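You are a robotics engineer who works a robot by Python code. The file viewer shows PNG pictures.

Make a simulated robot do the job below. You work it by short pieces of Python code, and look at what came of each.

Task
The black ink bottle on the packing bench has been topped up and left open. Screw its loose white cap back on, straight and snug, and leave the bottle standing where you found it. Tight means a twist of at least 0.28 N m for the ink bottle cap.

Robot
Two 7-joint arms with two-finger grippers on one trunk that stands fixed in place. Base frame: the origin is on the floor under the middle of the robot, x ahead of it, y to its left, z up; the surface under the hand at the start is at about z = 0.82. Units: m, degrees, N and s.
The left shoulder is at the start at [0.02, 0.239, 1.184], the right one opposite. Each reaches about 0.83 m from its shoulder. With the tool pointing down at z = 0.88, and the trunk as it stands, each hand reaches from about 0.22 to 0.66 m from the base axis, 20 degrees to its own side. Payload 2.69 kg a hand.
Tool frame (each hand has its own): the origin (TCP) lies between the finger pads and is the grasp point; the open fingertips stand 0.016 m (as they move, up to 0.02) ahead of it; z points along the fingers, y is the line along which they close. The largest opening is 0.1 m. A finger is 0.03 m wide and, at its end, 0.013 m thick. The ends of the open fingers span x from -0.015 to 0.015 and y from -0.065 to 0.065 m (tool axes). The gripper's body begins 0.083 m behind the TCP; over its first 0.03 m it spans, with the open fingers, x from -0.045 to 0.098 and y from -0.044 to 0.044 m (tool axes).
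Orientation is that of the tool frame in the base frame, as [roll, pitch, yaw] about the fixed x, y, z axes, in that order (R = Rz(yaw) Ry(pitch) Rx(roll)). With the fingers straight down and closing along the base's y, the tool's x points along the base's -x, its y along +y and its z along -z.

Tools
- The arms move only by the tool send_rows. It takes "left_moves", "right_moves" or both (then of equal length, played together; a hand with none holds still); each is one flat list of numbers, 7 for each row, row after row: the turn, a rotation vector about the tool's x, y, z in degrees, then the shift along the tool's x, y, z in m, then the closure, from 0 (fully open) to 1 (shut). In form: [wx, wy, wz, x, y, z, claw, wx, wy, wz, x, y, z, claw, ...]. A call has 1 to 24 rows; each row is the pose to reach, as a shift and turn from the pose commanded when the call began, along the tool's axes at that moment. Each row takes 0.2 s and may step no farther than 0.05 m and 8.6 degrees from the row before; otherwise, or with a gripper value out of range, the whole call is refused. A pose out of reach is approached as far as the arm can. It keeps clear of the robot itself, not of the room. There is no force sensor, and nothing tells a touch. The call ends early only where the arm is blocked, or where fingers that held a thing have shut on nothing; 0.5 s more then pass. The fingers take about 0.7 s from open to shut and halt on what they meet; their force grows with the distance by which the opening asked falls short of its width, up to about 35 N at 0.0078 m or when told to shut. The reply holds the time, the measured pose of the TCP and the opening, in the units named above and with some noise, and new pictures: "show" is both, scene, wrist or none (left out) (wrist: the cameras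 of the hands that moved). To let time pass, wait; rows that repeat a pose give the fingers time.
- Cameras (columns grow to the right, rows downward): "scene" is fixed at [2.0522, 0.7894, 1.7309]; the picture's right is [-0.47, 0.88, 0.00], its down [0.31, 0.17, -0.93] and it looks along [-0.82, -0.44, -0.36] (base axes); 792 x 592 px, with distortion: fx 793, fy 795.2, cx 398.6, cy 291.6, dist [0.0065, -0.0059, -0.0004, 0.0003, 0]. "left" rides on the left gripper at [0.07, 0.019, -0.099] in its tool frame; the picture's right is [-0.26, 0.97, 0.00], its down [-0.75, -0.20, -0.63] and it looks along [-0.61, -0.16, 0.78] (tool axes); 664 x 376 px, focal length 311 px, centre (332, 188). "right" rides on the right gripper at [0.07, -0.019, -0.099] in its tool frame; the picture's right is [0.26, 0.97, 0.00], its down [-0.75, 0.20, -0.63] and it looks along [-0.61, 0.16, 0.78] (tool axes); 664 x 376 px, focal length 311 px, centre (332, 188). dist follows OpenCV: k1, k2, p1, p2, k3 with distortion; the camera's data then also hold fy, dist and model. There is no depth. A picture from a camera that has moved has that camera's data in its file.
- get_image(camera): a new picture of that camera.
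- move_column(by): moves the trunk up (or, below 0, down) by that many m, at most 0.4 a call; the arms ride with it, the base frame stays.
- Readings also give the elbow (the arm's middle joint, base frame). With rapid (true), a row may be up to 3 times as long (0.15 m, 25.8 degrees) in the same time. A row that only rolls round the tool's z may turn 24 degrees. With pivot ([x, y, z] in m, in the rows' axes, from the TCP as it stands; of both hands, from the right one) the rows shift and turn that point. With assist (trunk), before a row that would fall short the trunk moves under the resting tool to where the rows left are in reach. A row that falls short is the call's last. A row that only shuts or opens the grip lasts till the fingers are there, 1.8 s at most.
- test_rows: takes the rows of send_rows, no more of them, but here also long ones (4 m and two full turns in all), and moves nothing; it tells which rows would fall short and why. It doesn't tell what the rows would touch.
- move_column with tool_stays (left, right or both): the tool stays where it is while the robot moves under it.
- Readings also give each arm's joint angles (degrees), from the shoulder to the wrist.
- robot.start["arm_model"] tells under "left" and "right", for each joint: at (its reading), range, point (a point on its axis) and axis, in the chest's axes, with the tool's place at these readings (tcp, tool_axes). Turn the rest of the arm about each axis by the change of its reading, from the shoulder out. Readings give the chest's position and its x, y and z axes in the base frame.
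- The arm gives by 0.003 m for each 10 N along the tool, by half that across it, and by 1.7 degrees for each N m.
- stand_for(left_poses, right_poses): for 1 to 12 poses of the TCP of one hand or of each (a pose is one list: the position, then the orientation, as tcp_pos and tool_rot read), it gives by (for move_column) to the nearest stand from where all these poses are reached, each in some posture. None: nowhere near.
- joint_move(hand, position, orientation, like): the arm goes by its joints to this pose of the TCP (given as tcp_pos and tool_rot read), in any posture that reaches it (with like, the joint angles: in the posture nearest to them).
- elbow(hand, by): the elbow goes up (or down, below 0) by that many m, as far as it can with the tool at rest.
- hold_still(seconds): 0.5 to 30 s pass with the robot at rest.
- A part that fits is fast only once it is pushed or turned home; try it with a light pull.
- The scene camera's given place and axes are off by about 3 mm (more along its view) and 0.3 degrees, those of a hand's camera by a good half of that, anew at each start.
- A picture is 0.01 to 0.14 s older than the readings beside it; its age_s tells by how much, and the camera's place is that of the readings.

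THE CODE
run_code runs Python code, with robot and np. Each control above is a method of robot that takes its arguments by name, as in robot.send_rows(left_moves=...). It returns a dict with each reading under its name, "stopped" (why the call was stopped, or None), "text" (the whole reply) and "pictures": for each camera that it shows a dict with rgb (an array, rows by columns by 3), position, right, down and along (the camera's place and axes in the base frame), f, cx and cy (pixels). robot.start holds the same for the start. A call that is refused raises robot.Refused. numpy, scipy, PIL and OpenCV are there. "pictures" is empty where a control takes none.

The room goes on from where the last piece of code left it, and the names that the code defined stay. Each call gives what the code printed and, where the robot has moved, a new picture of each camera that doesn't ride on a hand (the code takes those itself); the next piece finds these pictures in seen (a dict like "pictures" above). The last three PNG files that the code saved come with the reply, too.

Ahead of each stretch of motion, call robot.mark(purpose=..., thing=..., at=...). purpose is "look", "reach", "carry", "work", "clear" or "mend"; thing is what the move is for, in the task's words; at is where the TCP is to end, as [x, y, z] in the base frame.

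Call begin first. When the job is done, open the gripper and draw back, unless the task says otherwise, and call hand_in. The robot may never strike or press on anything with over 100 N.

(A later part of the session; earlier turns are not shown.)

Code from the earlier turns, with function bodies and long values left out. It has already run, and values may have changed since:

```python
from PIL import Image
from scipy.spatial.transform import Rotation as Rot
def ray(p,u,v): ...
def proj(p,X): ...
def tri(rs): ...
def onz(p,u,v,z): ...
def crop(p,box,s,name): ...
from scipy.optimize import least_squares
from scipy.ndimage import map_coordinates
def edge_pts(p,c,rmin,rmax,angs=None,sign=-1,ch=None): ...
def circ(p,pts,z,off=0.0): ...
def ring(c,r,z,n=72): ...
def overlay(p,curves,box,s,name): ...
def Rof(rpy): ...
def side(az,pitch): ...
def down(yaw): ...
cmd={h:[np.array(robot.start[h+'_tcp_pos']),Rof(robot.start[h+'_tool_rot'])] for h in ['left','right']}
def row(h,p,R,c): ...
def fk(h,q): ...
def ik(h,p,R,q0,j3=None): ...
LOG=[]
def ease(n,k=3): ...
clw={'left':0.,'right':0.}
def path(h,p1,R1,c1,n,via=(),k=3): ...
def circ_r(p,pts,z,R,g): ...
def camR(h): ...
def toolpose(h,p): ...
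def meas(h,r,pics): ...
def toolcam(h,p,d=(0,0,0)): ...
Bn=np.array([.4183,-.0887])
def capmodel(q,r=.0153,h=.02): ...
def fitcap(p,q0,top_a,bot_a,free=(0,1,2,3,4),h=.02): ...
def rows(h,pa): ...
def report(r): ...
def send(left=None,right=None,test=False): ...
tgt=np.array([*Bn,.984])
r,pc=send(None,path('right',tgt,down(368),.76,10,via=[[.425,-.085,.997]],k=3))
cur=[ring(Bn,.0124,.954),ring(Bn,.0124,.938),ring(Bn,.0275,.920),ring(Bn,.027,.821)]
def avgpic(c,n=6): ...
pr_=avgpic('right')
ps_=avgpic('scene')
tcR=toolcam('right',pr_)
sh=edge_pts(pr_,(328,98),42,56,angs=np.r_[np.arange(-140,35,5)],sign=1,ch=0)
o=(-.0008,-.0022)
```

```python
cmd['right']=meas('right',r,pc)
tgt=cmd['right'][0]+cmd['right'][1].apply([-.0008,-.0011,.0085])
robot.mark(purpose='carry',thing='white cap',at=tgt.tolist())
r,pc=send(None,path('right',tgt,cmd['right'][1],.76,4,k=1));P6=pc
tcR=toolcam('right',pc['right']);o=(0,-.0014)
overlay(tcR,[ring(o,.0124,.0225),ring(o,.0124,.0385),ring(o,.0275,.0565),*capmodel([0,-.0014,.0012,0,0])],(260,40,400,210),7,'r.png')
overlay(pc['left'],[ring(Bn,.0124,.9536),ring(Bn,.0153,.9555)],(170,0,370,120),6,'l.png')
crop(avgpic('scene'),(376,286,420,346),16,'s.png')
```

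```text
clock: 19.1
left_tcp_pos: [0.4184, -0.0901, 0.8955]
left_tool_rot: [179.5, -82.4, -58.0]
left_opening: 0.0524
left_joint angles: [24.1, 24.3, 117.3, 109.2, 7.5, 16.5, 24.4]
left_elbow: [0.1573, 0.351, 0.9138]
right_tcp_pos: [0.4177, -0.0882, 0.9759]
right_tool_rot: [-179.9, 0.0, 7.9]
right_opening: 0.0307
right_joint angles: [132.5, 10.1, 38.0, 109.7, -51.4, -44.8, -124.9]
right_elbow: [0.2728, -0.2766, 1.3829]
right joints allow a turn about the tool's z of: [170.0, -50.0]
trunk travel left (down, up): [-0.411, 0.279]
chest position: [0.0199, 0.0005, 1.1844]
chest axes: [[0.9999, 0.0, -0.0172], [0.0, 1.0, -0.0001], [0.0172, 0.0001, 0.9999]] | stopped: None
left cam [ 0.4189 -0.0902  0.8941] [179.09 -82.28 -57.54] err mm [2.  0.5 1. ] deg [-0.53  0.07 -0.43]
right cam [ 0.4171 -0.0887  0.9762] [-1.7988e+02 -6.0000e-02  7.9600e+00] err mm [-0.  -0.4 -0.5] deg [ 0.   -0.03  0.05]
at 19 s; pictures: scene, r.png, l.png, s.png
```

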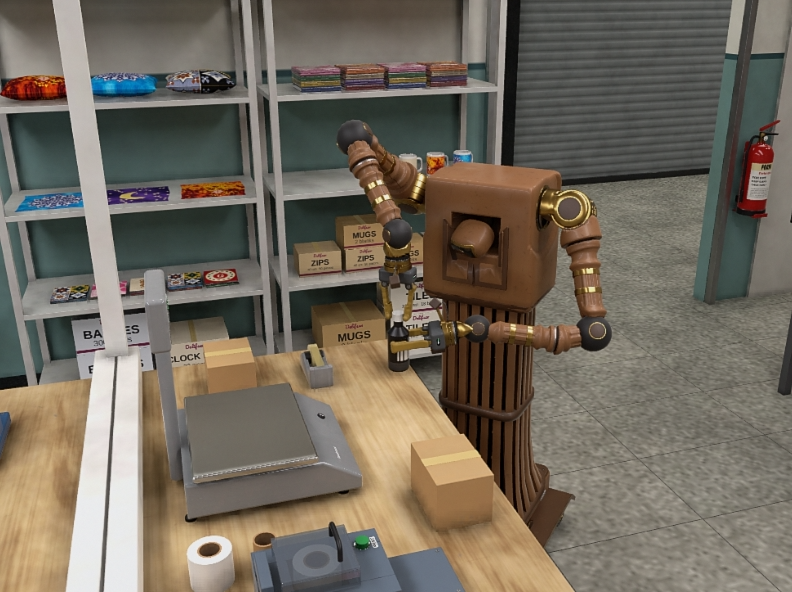

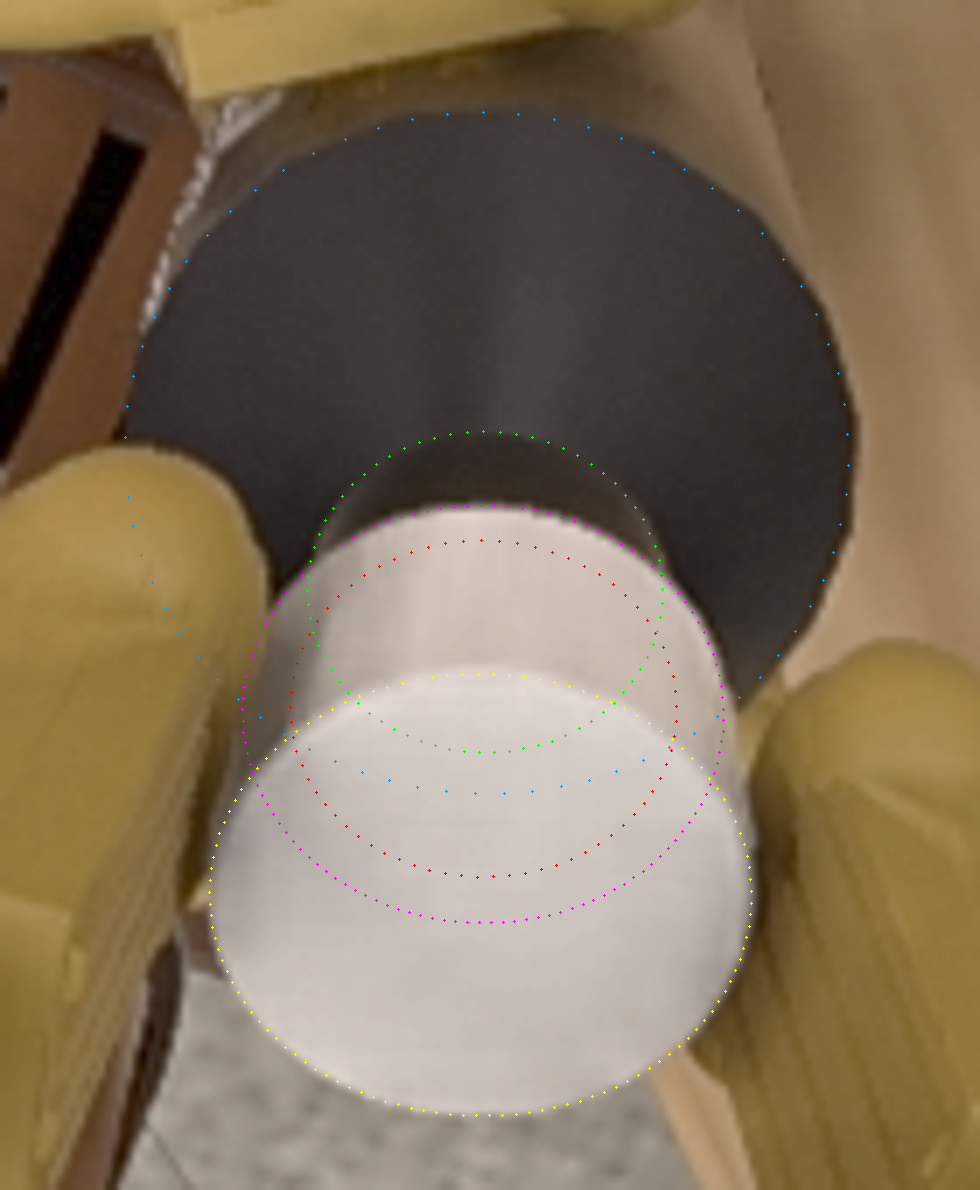

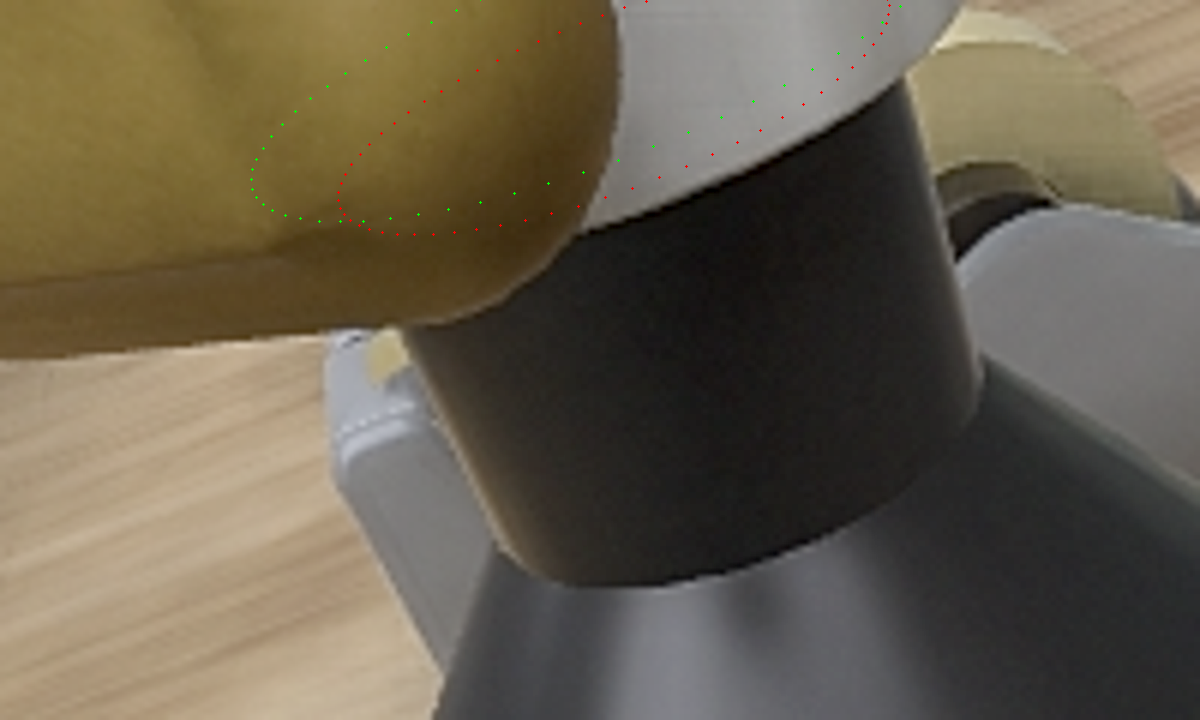

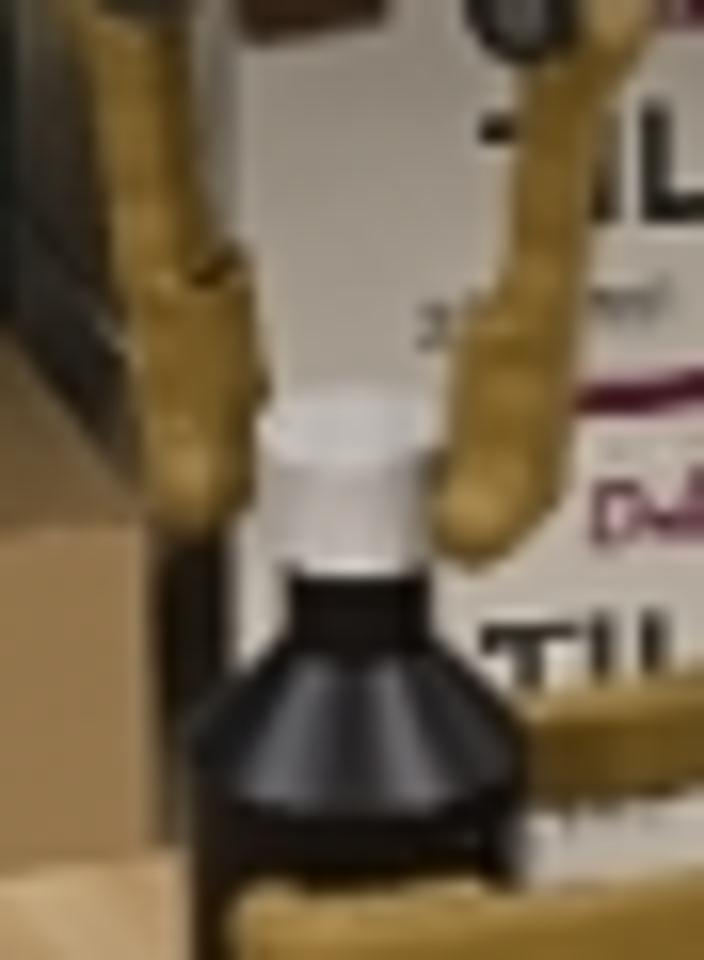

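```python
pl=pc['left']
ce=np.array([(590,231),(650,212),(700,192),(800,144),(850,114),(900,79),(935,46),(955,15)])/6+[170,0]
nb=np.array([(503,553),(540,577),(600,587),(700,579),(800,546),(880,503),(950,447),(978,405)])/6+[170,0]
def dist_curve(p,Cv,pts):
    q=proj(p,Cv);c=q.mean(0);out=[]
    for a in pts:
        i=np.linalg.norm(q-a,axis=1).argmin();t=q[(i+1)%len(q)]-q[i-1];n=np.array([t[1],-t[0]])/np.linalg.norm(t);out.append((a-q[i])@n)
    return np.array(out)
for z in (.9375,.938,.9385):
    s=least_squares(lambda q:dist_curve(pl,ring(Bn+q/1000,.0124,z,720),nb),[0,0]);print('neck',z,s.x.round(2),np.std(s.fun).round(2))
for z in (.9525,.953,.9535,.954,.9545,.955):
    s=least_squares(lambda q:dist_curve(pl,ring(Bn+q/1000,.0154,z,720),ce),[0,0]);print('cap',z,s.x.round(2),np.std(s.fun).round(2))
```

```text
neck 0.9375 [ 0.31 -0.05] 0.24
neck 0.938 [-0.35  0.58] 0.14
neck 0.9385 [-1.02  1.21] 0.16
cap 0.9525 [ 1.94 -2.81] 0.07
cap 0.953 [ 0.97 -1.52] 0.07
cap 0.9535 [ 0.   -0.23] 0.11
cap 0.954 [-0.97  1.06] 0.16
cap 0.9545 [-1.94  2.34] 0.21
cap 0.955 [-2.92  3.63] 0.26
at 19 s; pictures: none, as the robot has not moved
```

```python
def look():
    crop(pc['left'],(150,0,430,190),4,'l.png');crop(pc['right'],(230,30,430,220),5,'r.png')
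    print('cap in hand',fitcap(pc['right'],[0,-.0014,.0012,0,0],[(0,360)],[(205,335)]))
tgt=cmd['right'][0]+[.0002,0,-.013]
robot.mark(purpose='carry',thing='white cap',at=tgt.tolist())
r,pc=send(None,path('right',tgt,cmd['right'][1],.76,6,k=2));P7=pc
look()
```

```text
clock: 21.0
left_tcp_pos: [0.4185, -0.0901, 0.8955]
left_tool_rot: [179.7, -82.2, -58.2]
left_opening: 0.0524
left_joint angles: [24.1, 24.3, 117.3, 109.3, 7.5, 16.6, 24.4]
left_elbow: [0.1573, 0.351, 0.9138]
right_tcp_pos: [0.4189, -0.0892, 0.9638]
right_tool_rot: [-179.9, 0.0, 7.9]
right_opening: 0.0307
right_joint angles: [131.2, 9.3, 37.2, 109.3, -52.2, -43.5, -124.4]
right_elbow: [0.2759, -0.2704, 1.3787]
right joints allow a turn about the tool's z of: [170.0, -50.0]
trunk travel left (down, up): [-0.411, 0.279]
chest position: [0.0199, 0.0003, 1.1844]
chest axes: [[0.9999, 0.0, -0.0171], [0.0, 1.0, 0.0001], [0.0171, -0.0001, 0.9999]] | stopped: None
left cam [ 0.4189 -0.0902  0.894 ] [179.38 -82.22 -57.8 ] err mm [2.  0.5 0.9] deg [-0.4   0.11 -0.42]
right cam [ 0.4169 -0.0865  0.9635] [1.7999e+02 4.0000e-02 7.8500e+00] err mm [0.3 0.2 0.1] deg [-0.06  0.01 -0.  ]
cap in hand (array([ 0.13, -1.41,  1.21,  0.11, -1.  ]), np.float64(0.56))
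at 21 s; pictures: scene, l.png, r.png
```

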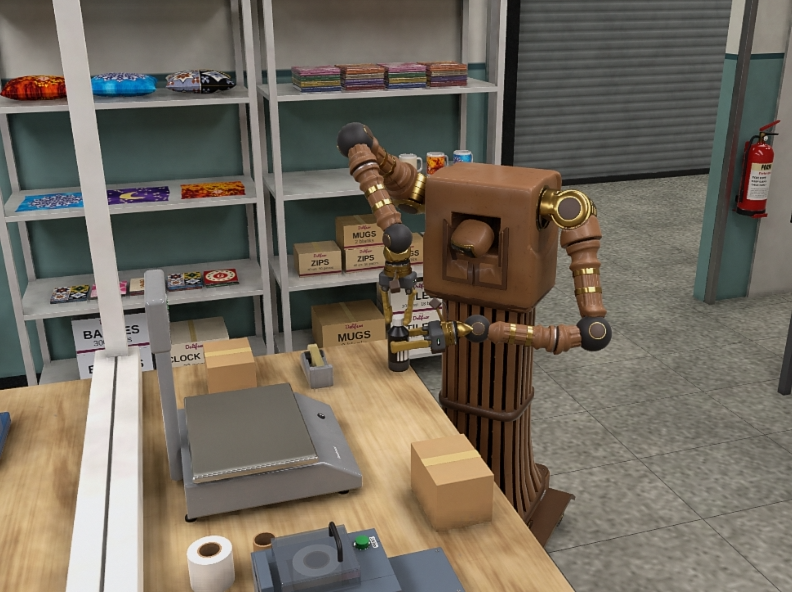

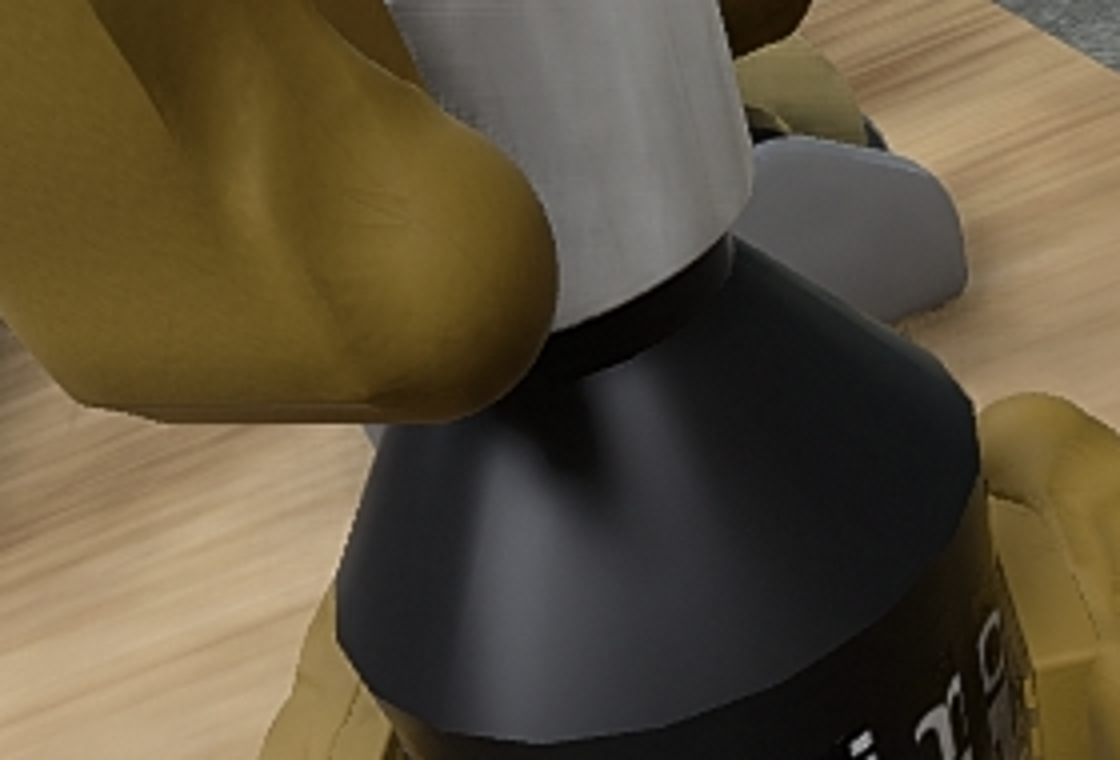

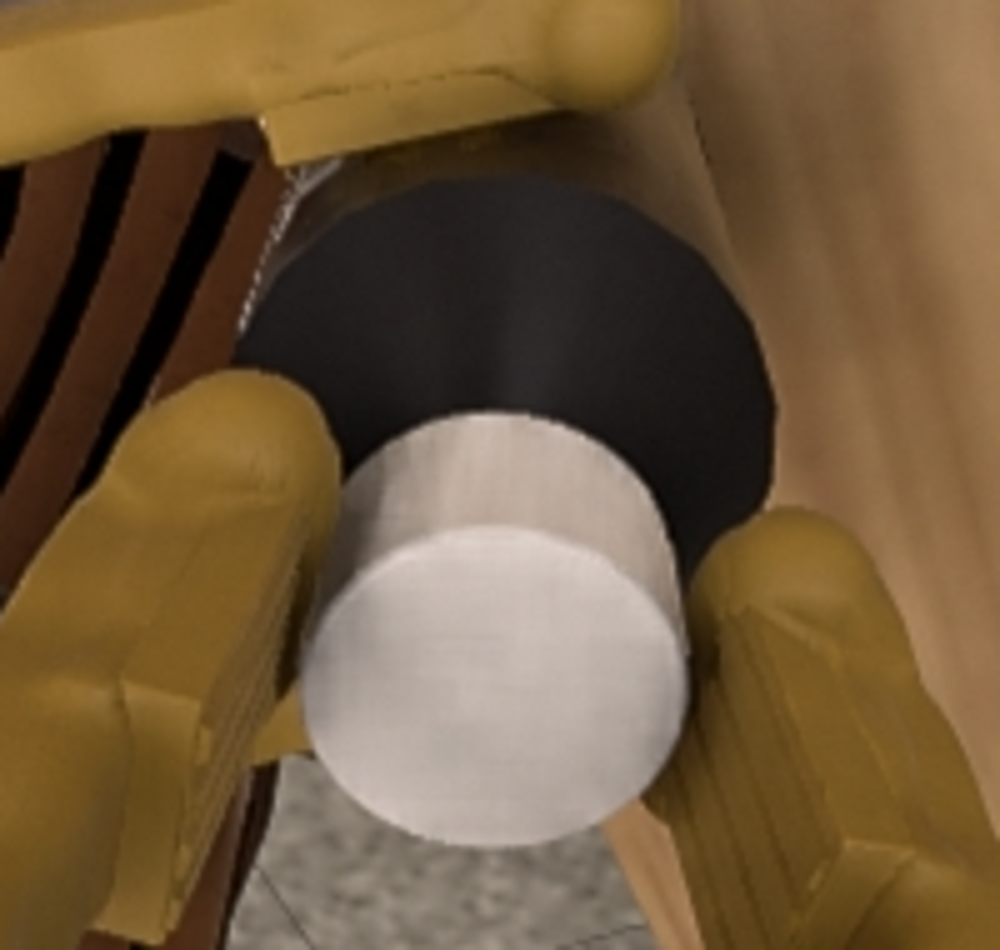

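```python
Bq=Bn+[-.00035,.0004]
def capz(p,show=False):
    g=p['rgb'].astype(float);out=[]
    az0=np.degrees(np.arctan2(*(p['position'][:2]-Bq)[::-1]))
    for a in np.radians(az0+np.arange(-50,51,12.5)):
        z=np.arange(.932,.95,.00005);X=np.stack([np.full_like(z,Bq[0]+.0154*np.cos(a)),np.full_like(z,Bq[1]+.0154*np.sin(a)),z],1)
        q=proj(P6['left'],X)-.5;b=map_coordinates(g[...,2],[q[:,1],q[:,0]],order=3);d=np.gradient(b);i=d.argmax()
        out.append(round(z[i]*1000,2) if b[min(i+15,len(z)-1)]-b[max(i-15,0)]>35 else None)
    return [None if o is None else float(o) for o in out]
print(capz(P7['left']))
tgt=cmd['right'][0]+[0,0,-.0025]
robot.mark(purpose='work',thing='white cap',at=tgt.tolist())
r,pc=send(None,path('right',tgt,cmd['right'][1],.76,2,k=1));P8=pc
look();print(capz(pc['left']))
```

```text
[None, None, None, None, 942.8, 942.8, 942.9, 943.0, 941.15]
clock: 21.9
left_tcp_pos: [0.4185, -0.0898, 0.8956]
left_tool_rot: [179.7, -82.4, -58.1]
left_opening: 0.0524
left_joint angles: [24.1, 24.3, 117.4, 109.2, 7.5, 16.3, 24.4]
left_elbow: [0.1573, 0.351, 0.9138]
right_tcp_pos: [0.417, -0.0882, 0.963]
right_tool_rot: [179.9, 0.0, 7.9]
right_opening: 0.0307
right_joint angles: [131.1, 8.9, 37.0, 109.3, -52.4, -43.2, -124.1]
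right_elbow: [0.2791, -0.2723, 1.3751]
right joints allow a turn about the tool's z of: [160.0, -50.0]
trunk travel left (down, up): [-0.411, 0.279]
chest position: [0.0192, 0.0001, 1.1853]
chest axes: [[0.9999, 0.0, -0.0168], [0.0, 1.0, 0.0001], [0.0168, -0.0001, 0.9999]] | stopped: None
left cam [ 0.4189 -0.0899  0.8941] [179.23 -82.36 -57.65] err mm [2.  0.8 1. ] deg [-0.55  0.02 -0.37]
right cam [ 0.4173 -0.0879  0.9629] [1.7992e+02 1.0000e-02 7.8400e+00] err mm [-0.4 -0.   1.9] deg [-0.2  -0.02 -0.01]
cap in hand (array([-0.02, -1.37,  1.39,  0.06, -0.58]), np.float64(0.51))
[None, None, None, None, 940.8, 940.85, 940.8, 940.85, 940.95]
at 22 s; pictures: scene, l.png, r.png
```

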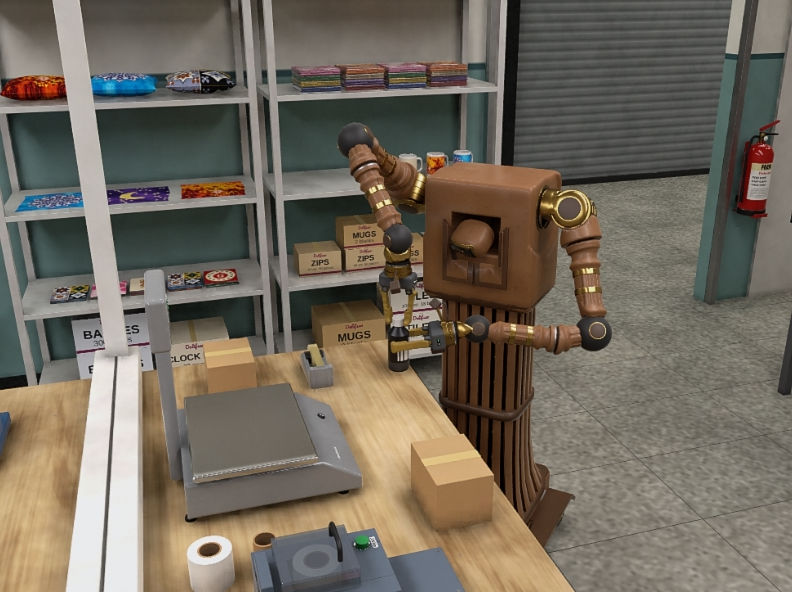

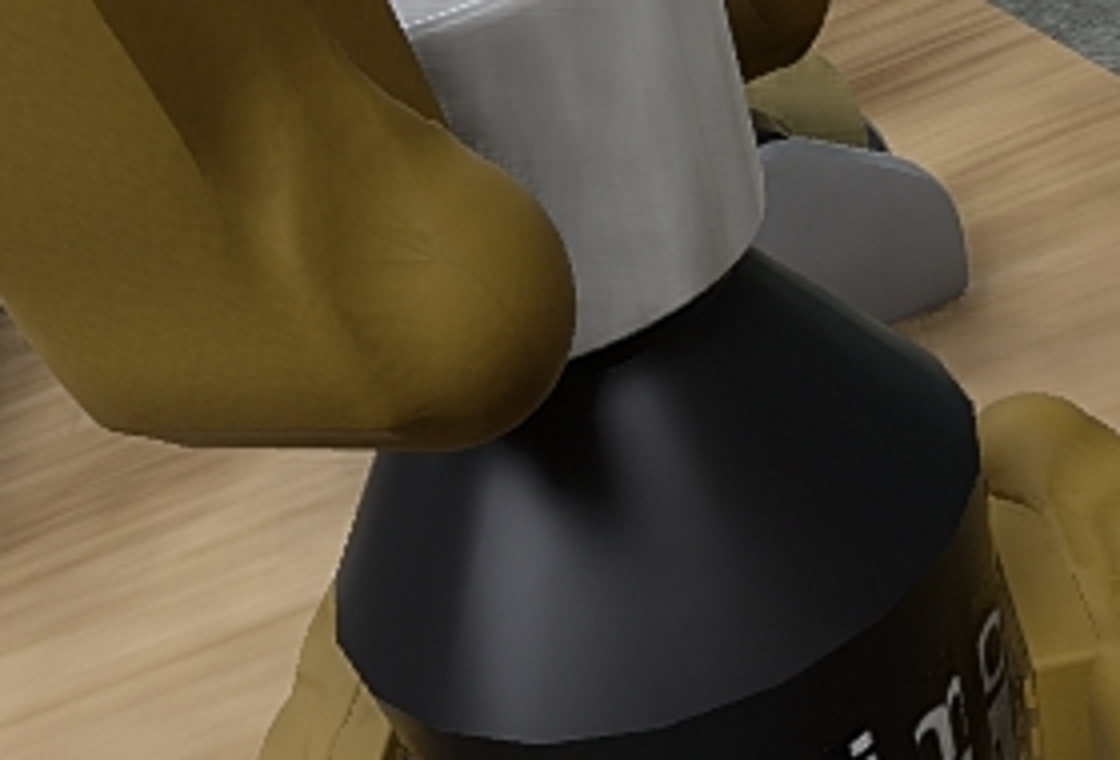

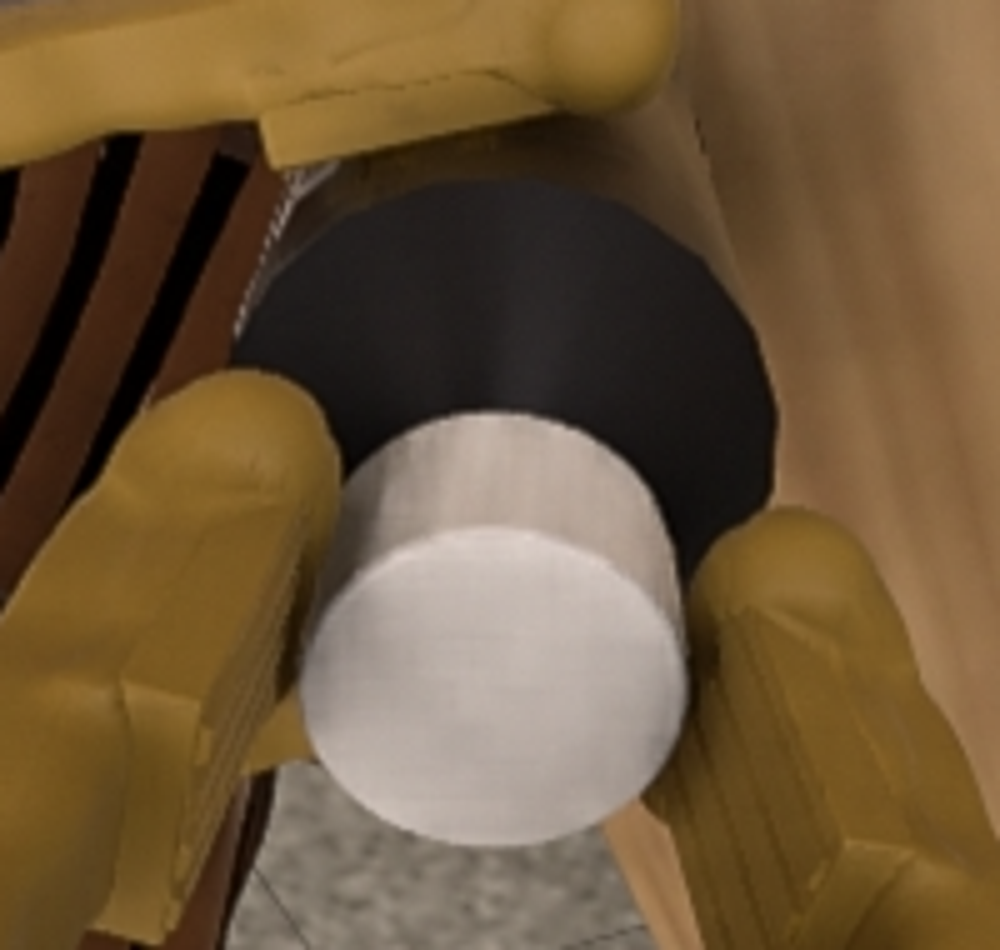

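```python
def turn(deg,dz,n,c=None,k=2):
    p0,R0=cmd['right'];c=clw['right'] if c is None else c
    return [(p0+R0.apply([0,0,dz*s]),R0*Rot.from_rotvec([0,0,deg*s],degrees=True),c) for s in ease(n,k)]
pa=turn(155,.001,13)
t=send(None,pa,test=True);print(t)
if 'every row' in t:
    robot.mark(purpose='work',thing='white cap',at=pa[-1][0].tolist())
    try: r,pc=send(None,pa)
    except robot.Refused as e:
        print(e); r,pc=send(None,turn(155,.001,21))
    P9=pc;look();print(capz(pc['left']))
```

```text
every row is in reach
clock: 25.0
left_tcp_pos: [0.4188, -0.0898, 0.8956]
left_tool_rot: [178.4, -82.2, -56.8]
left_opening: 0.0524
left_joint angles: [24.3, 24.4, 117.2, 109.2, 7.8, 16.5, 24.5]
left_elbow: [0.159, 0.3504, 0.915]
right_tcp_pos: [0.4167, -0.0888, 0.96]
right_tool_rot: [-179.8, 0.0, -146.9]
right_opening: 0.0307
right_joint angles: [142.7, -14.8, 16.3, 109.5, 1.8, -29.9, -12.8]
right_elbow: [0.232, -0.1476, 1.4151]
right joints allow a turn about the tool's z of: [10.0, -210.0]
trunk travel left (down, up): [-0.411, 0.279]
chest position: [0.0191, 0.0001, 1.1853]
chest axes: [[0.9999, 0.0, -0.0167], [0.0, 1.0, 0.0002], [0.0167, -0.0002, 0.9999]] | stopped: None
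left cam [ 0.4181 -0.0902  0.895 ] [178.13 -82.18 -56.43] err mm [1.8 0.7 1.5] deg [-0.48  0.26 -0.3 ]
right cam [ 0.4172 -0.0872  0.9605] [-1.7987e+02 -5.0000e-02 -1.4686e+02] err mm [-0.7  0.   0.2] deg [-0.26 -0.08  0.24]
cap in hand (array([-0.12, -1.29,  1.43,  0.47, -0.21]), np.float64(0.62))
[None, None, None, None, None, None, None, None, 949.2]
at 25 s; pictures: scene, l.png, r.png
```

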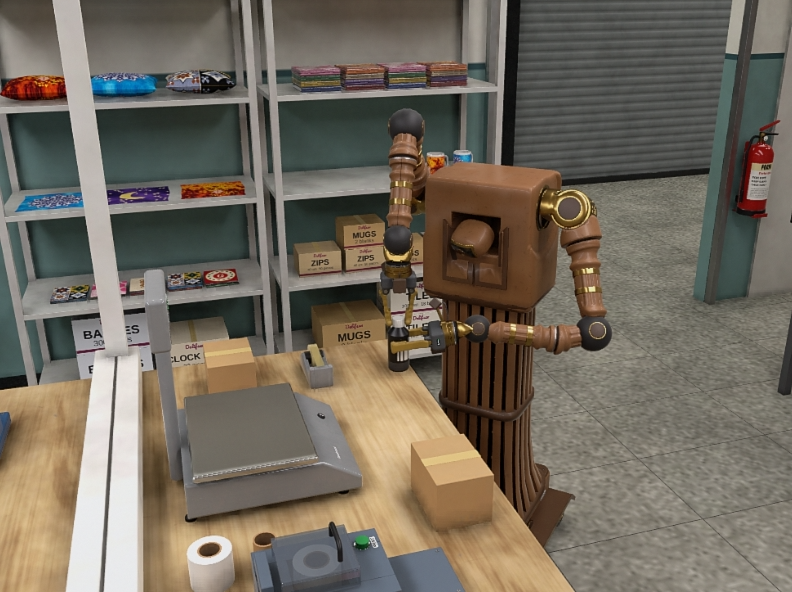

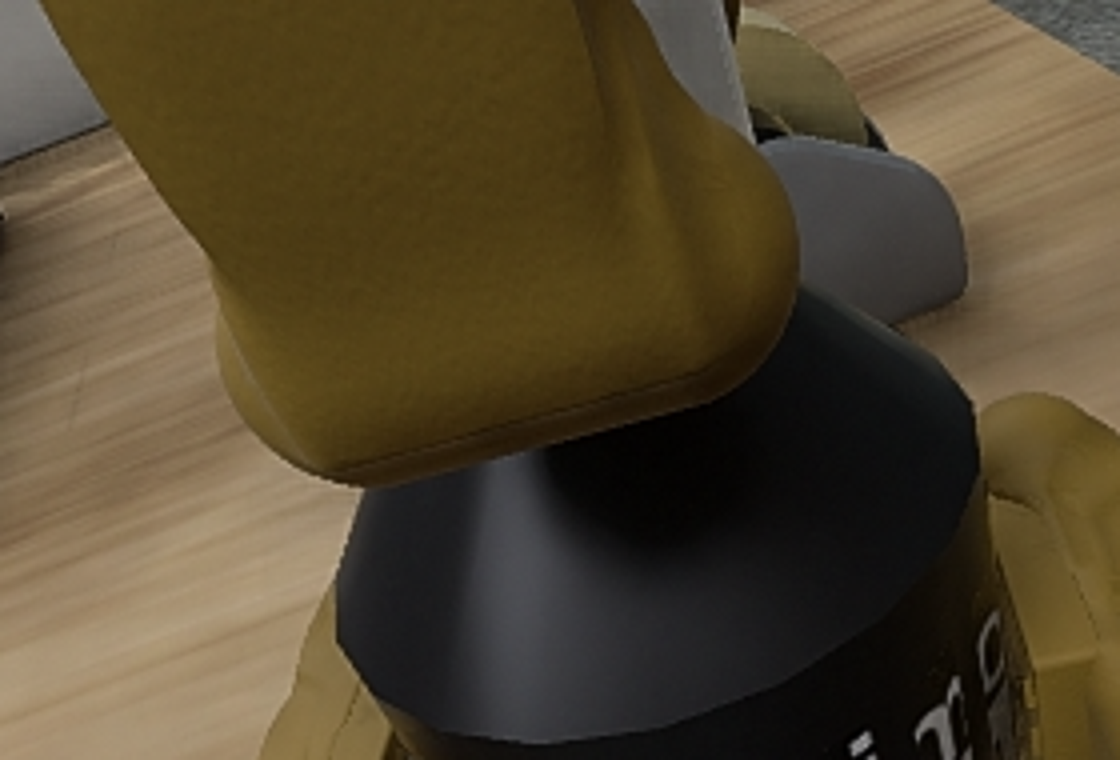

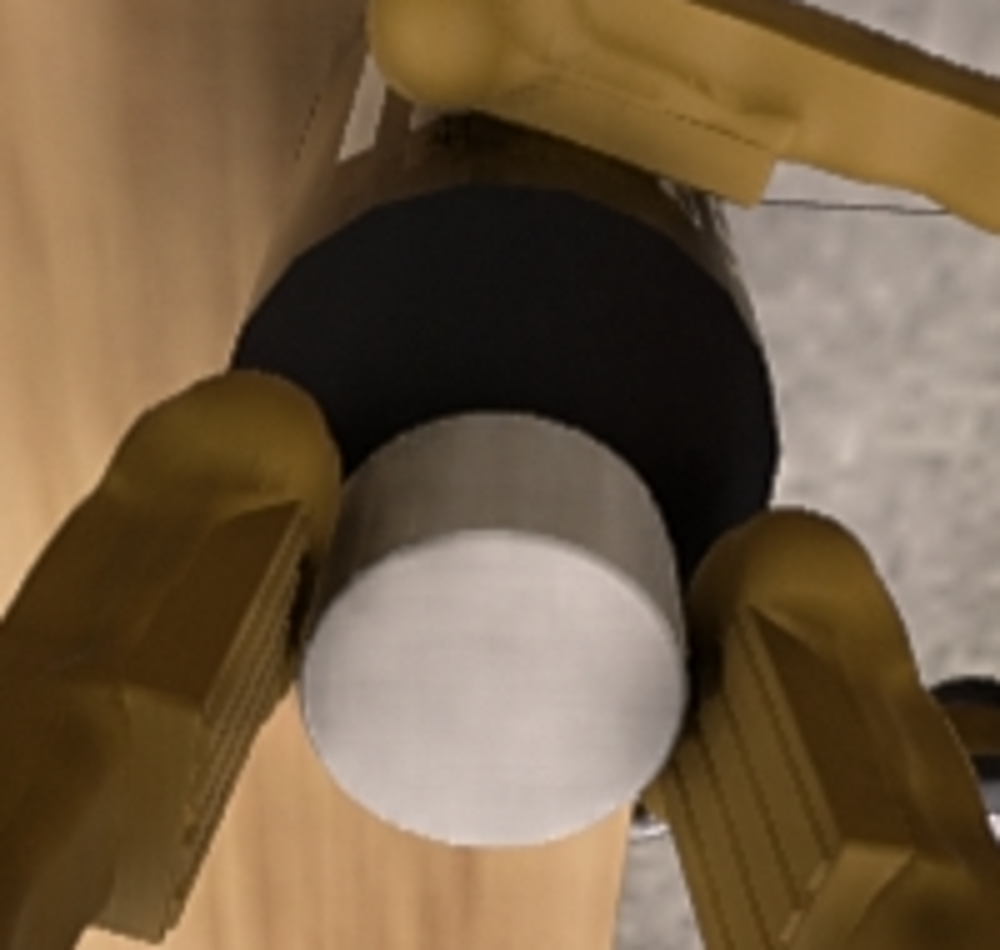

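```python
print(send(None,turn(180,.0015,15),test=True))
pa=turn(110,.001,10)
t=send(None,pa,test=True);print(t)
if 'every row' in t:
    robot.mark(purpose='work',thing='white cap',at=pa[-1][0].tolist())
    r,pc=send(None,pa)
    P10=pc;look();print(capz(pc['left']))
```

```text
every row is in reach
every row is in reach
clock: 27.5
left_tcp_pos: [0.4186, -0.09, 0.8955]
left_tool_rot: [-180.0, -82.1, -58.7]
left_opening: 0.0524
left_joint angles: [24.6, 24.5, 116.9, 109.1, 7.9, 16.4, 24.4]
left_elbow: [0.1586, 0.3476, 0.9105]
right_tcp_pos: [0.4177, -0.087, 0.9602]
right_tool_rot: [180.0, 0.0, 103.4]
right_opening: 0.0302
right_joint angles: [142.8, -16.1, 15.3, 109.4, 5.5, -29.8, 93.8]
right_elbow: [0.2288, -0.1409, 1.4109]
right joints allow a turn about the tool's z of: [10.0, -320.0]
trunk travel left (down, up): [-0.411, 0.279]
chest position: [0.0191, 0.0004, 1.1852]
chest axes: [[0.9999, 0.0, -0.0168], [0.0, 1.0, -0.0001], [0.0168, 0.0001, 0.9999]] | stopped: None
left cam [ 0.418  -0.0905  0.8949] [179.84 -82.14 -58.37] err mm [1.6 0.4 1.4] deg [-0.3   0.11 -0.58]
right cam [ 0.4167 -0.0878  0.9599] [ 1.8000e+02 -1.0000e-02  1.0331e+02] err mm [-0.4  0.7  1. ] deg [-0.1  -0.01  0.48]
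cap in hand (array([ 0.49, -1.34,  1.06, -0.01, -0.75]), np.float64(0.58))
[938.15, 938.1, 938.15, 938.1, 938.05, 938.1, 938.15, None, None]
at 28 s; pictures: scene, l.png, r.png
```

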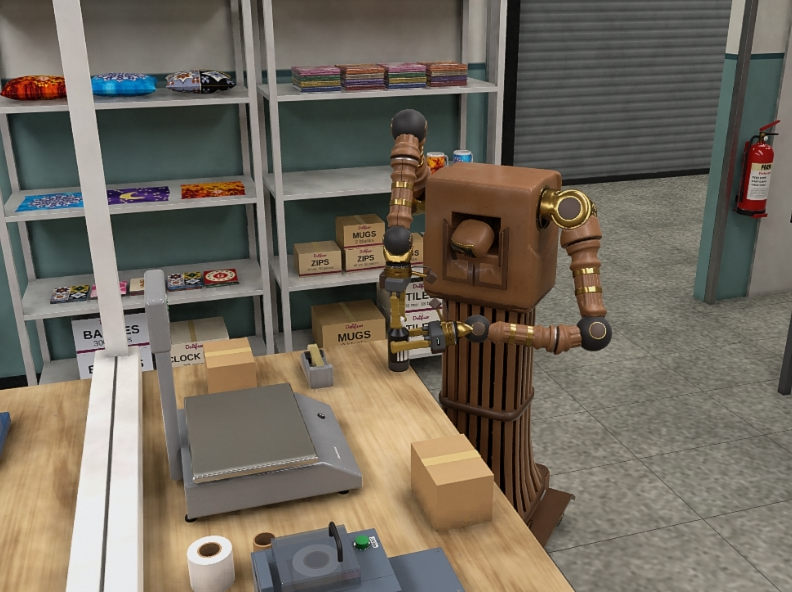

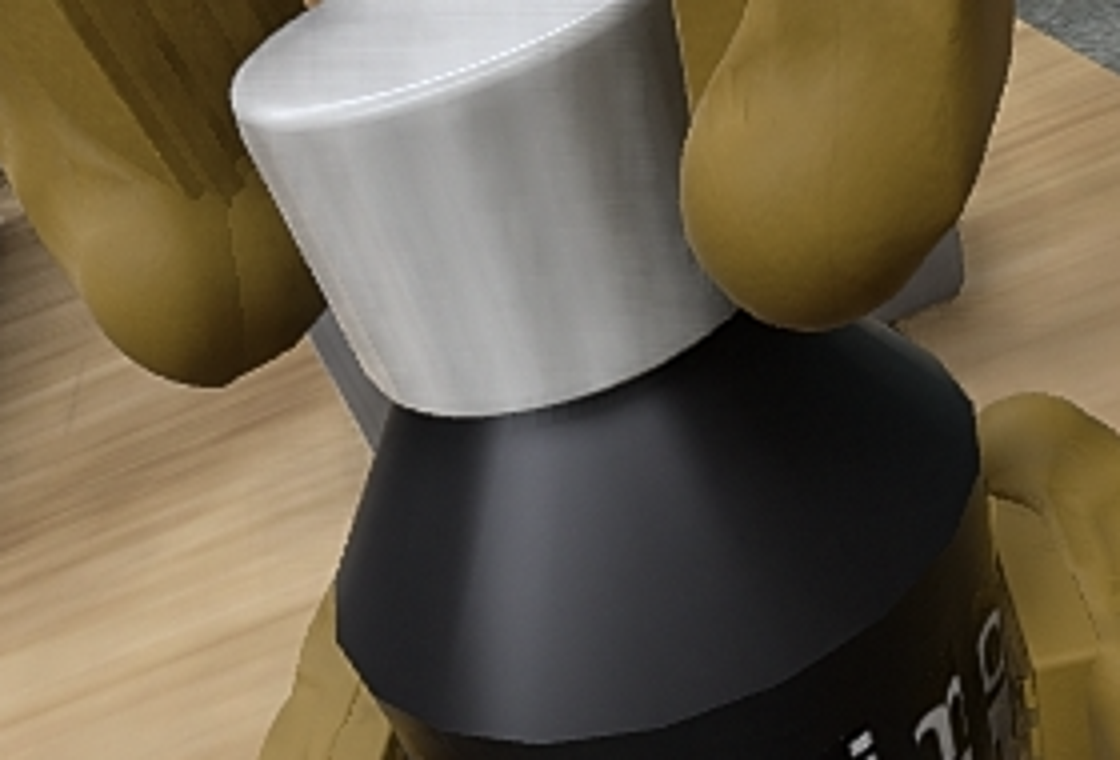

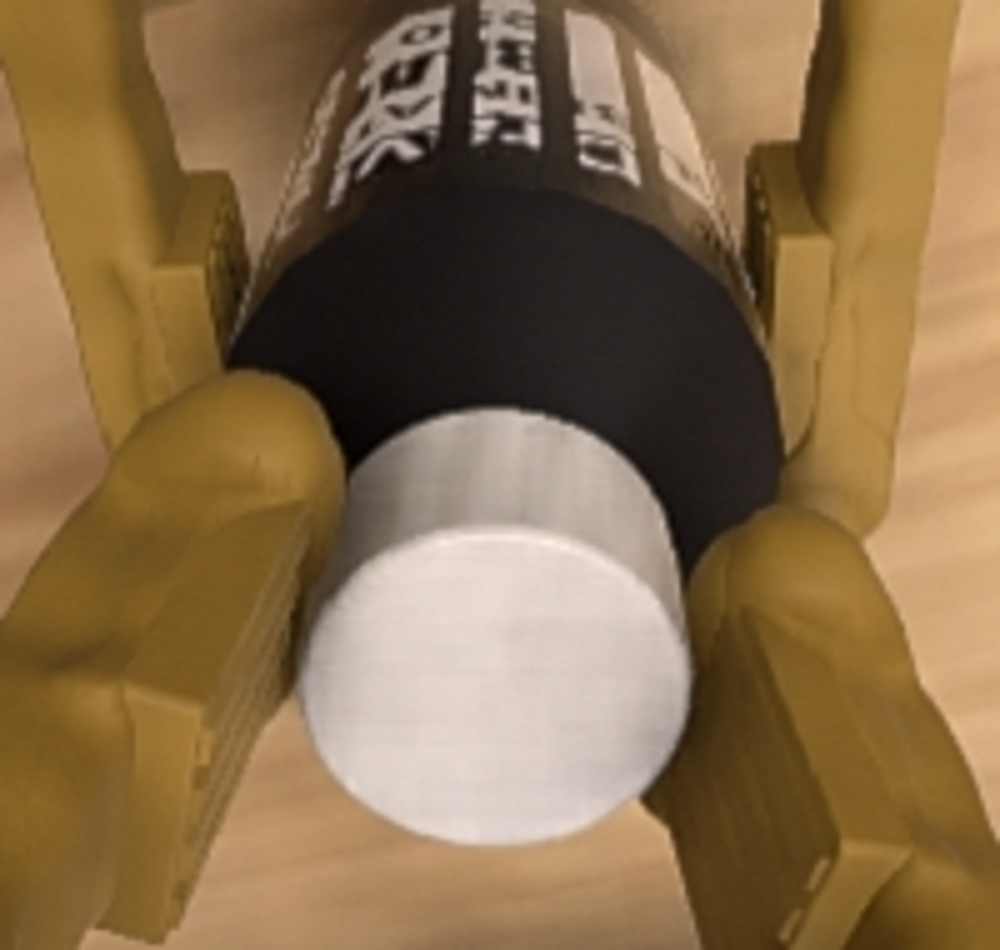

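```python
def unwrap(p,ref=None,r_=.0154,z0=.940,z1=.954):
    ref=P6['left'];g=p['rgb'].astype(float).mean(2)
    az0=np.arctan2(*(ref['position'][:2]-Bq)[::-1]);A=az0+np.radians(np.arange(-65,65,.25));Z=np.linspace(z1,z0,70)
    X=np.array([[Bq[0]+r_*np.cos(a),Bq[1]+r_*np.sin(a),z] for z in Z for a in A]);q=proj(ref,X)-.5
    return map_coordinates(g,[q[:,1],q[:,0]],order=1).reshape(70,-1)
def strips(ps,name):
    U=[unwrap(p) for p in ps];U=[np.clip((u/np.median(u[:,100:280])-1)*500+128,0,255) for u in U]
    Image.fromarray(np.vstack(U).astype(np.uint8)).resize((1040,140*len(U))).save(name)
A10=avgpic('left');R10=avgpic('right')
pa=turn(20,.0,5,c=.82,k=1)
robot.mark(purpose='work',thing='white cap',at=pa[-1][0].tolist())
r,pc=send(None,pa)
P11=pc;A11=avgpic('left');R11=avgpic('right');look();print(capz(pc['left']));strips([A10,A11],'u.png')
```

```text
clock: 29.1
left_tcp_pos: [0.4184, -0.0903, 0.8955]
left_tool_rot: [-179.7, -82.4, -59.4]
left_opening: 0.0524
left_joint angles: [25.3, 24.8, 116.3, 108.9, 8.5, 15.7, 24.4]
left_elbow: [0.1644, 0.3513, 0.9141]
right_tcp_pos: [0.4178, -0.0866, 0.96]
right_tool_rot: [-179.8, 0.1, 84.0]
right_opening: 0.031
right_joint angles: [142.4, -15.1, 16.0, 109.3, 3.1, -29.9, 115.1]
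right_elbow: [0.2329, -0.1471, 1.4132]
right joints allow a turn about the tool's z of: [10.0, -340.0]
trunk travel left (down, up): [-0.411, 0.279]
chest position: [0.0193, 0.0004, 1.1852]
chest axes: [[0.9999, 0.0, -0.017], [0.0, 1.0, -0.0001], [0.017, 0.0001, 0.9999]] | stopped: None
left cam [ 0.4191 -0.0909  0.8945] [-179.85  -82.39  -59.32] err mm [2.1 0.1 1.2] deg [-0.51 -0.07 -1.1 ]
right cam [ 0.4164 -0.0884  0.959 ] [-1.7978e+02 -5.0000e-02  8.4040e+01] err mm [-0.5  0.6  0.5] deg [-0.11  0.2   1.14]
cap in hand (array([-0.22, -1.36,  1.14, -0.2 , -0.83]), np.float64(0.52))
[938.15, 938.05, 938.05, 938.05, 938.05, None, None, None, None]
at 29 s; pictures: scene, l.png, r.png, u.png
```

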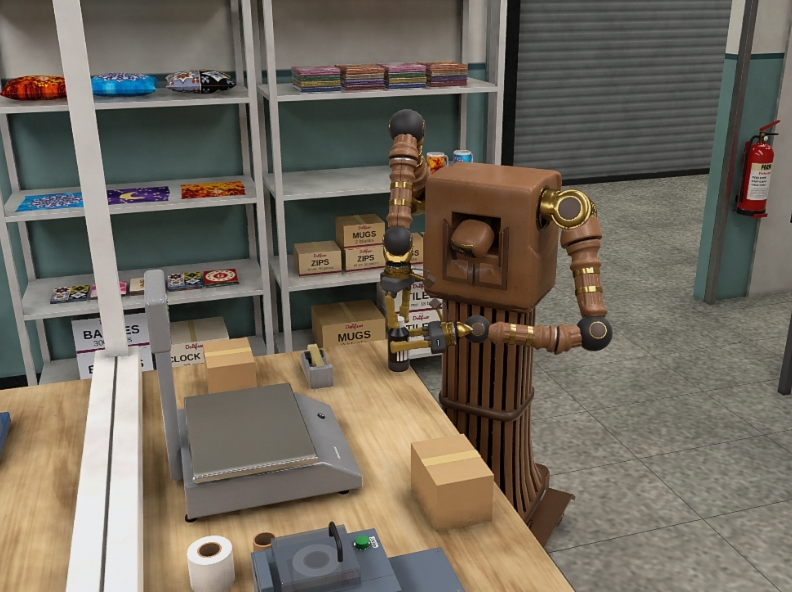

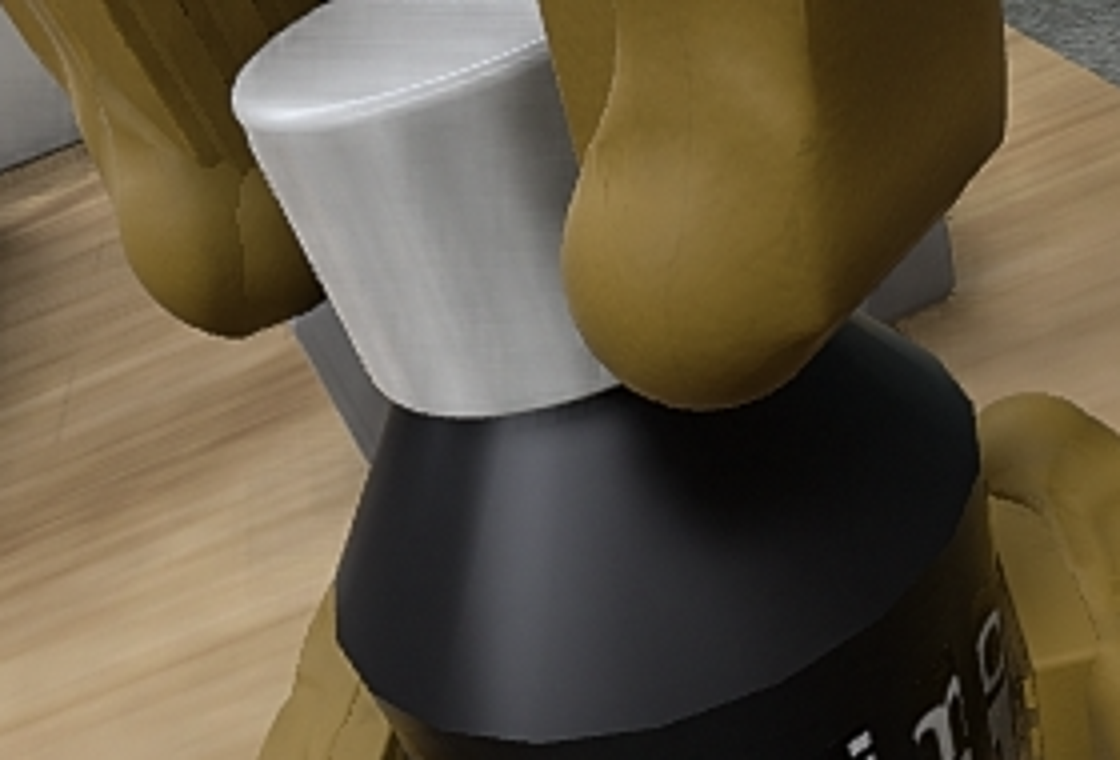

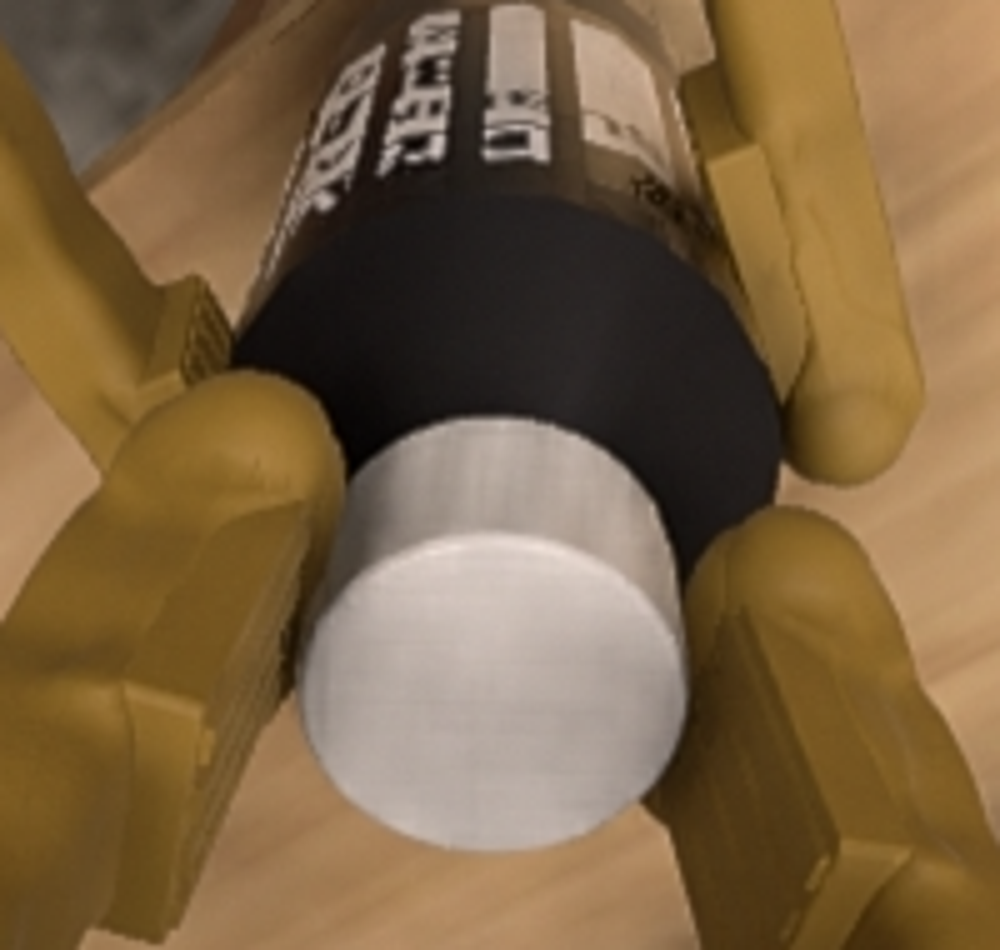

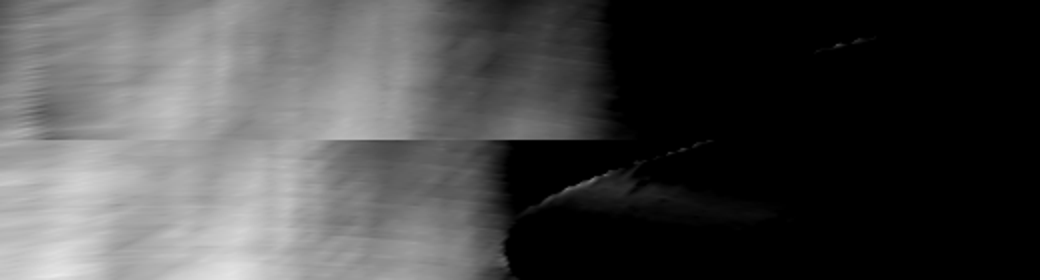

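```python
tgt=cmd['right'][0]+[0,0,.0035]
robot.mark(purpose='work',thing='white cap',at=tgt.tolist())
r,pc=send(None,path('right',tgt,cmd['right'][1],.82,3,k=1));P12=pc
look();print(capz(pc['left']))
```

```text
clock: 30.0
left_tcp_pos: [0.4183, -0.0904, 0.8955]
left_tool_rot: [179.8, -82.4, -59.2]
left_opening: 0.0524
left_joint angles: [25.2, 24.8, 116.4, 109.0, 8.4, 15.7, 24.4]
left_elbow: [0.1603, 0.3507, 0.9158]
right_tcp_pos: [0.4177, -0.0867, 0.9601]
right_tool_rot: [-179.8, -0.1, 83.9]
right_opening: 0.031
right_joint angles: [142.5, -15.1, 16.0, 109.4, 3.3, -30.0, 115.2]
right_elbow: [0.2329, -0.1471, 1.4132]
right joints allow a turn about the tool's z of: [10.0, -340.0]
trunk travel left (down, up): [-0.411, 0.279]
chest position: [0.0206, 0.0002, 1.1847]
chest axes: [[0.9998, 0.0, -0.0174], [0.0, 1.0, 0.0], [0.0174, 0.0, 0.9998]] | stopped: None
left cam [ 0.419  -0.091   0.8946] [179.89 -82.43 -59.08] err mm [ 2.  -0.   1.2] deg [-0.55 -0.03 -1.26]
right cam [ 0.4163 -0.0884  0.9595] [-1.7975e+02  7.0000e-02  8.3800e+01] err mm [-0.6  0.5 -2.7] deg [-0.06  0.21  0.97]
cap in hand (array([-0.3 , -1.36,  1.23, -0.16, -0.92]), np.float64(0.48))
[938.15, 938.05, 938.1, 938.1, 938.05, None, None, None, None]
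at 30 s; pictures: scene, l.png, r.png
```

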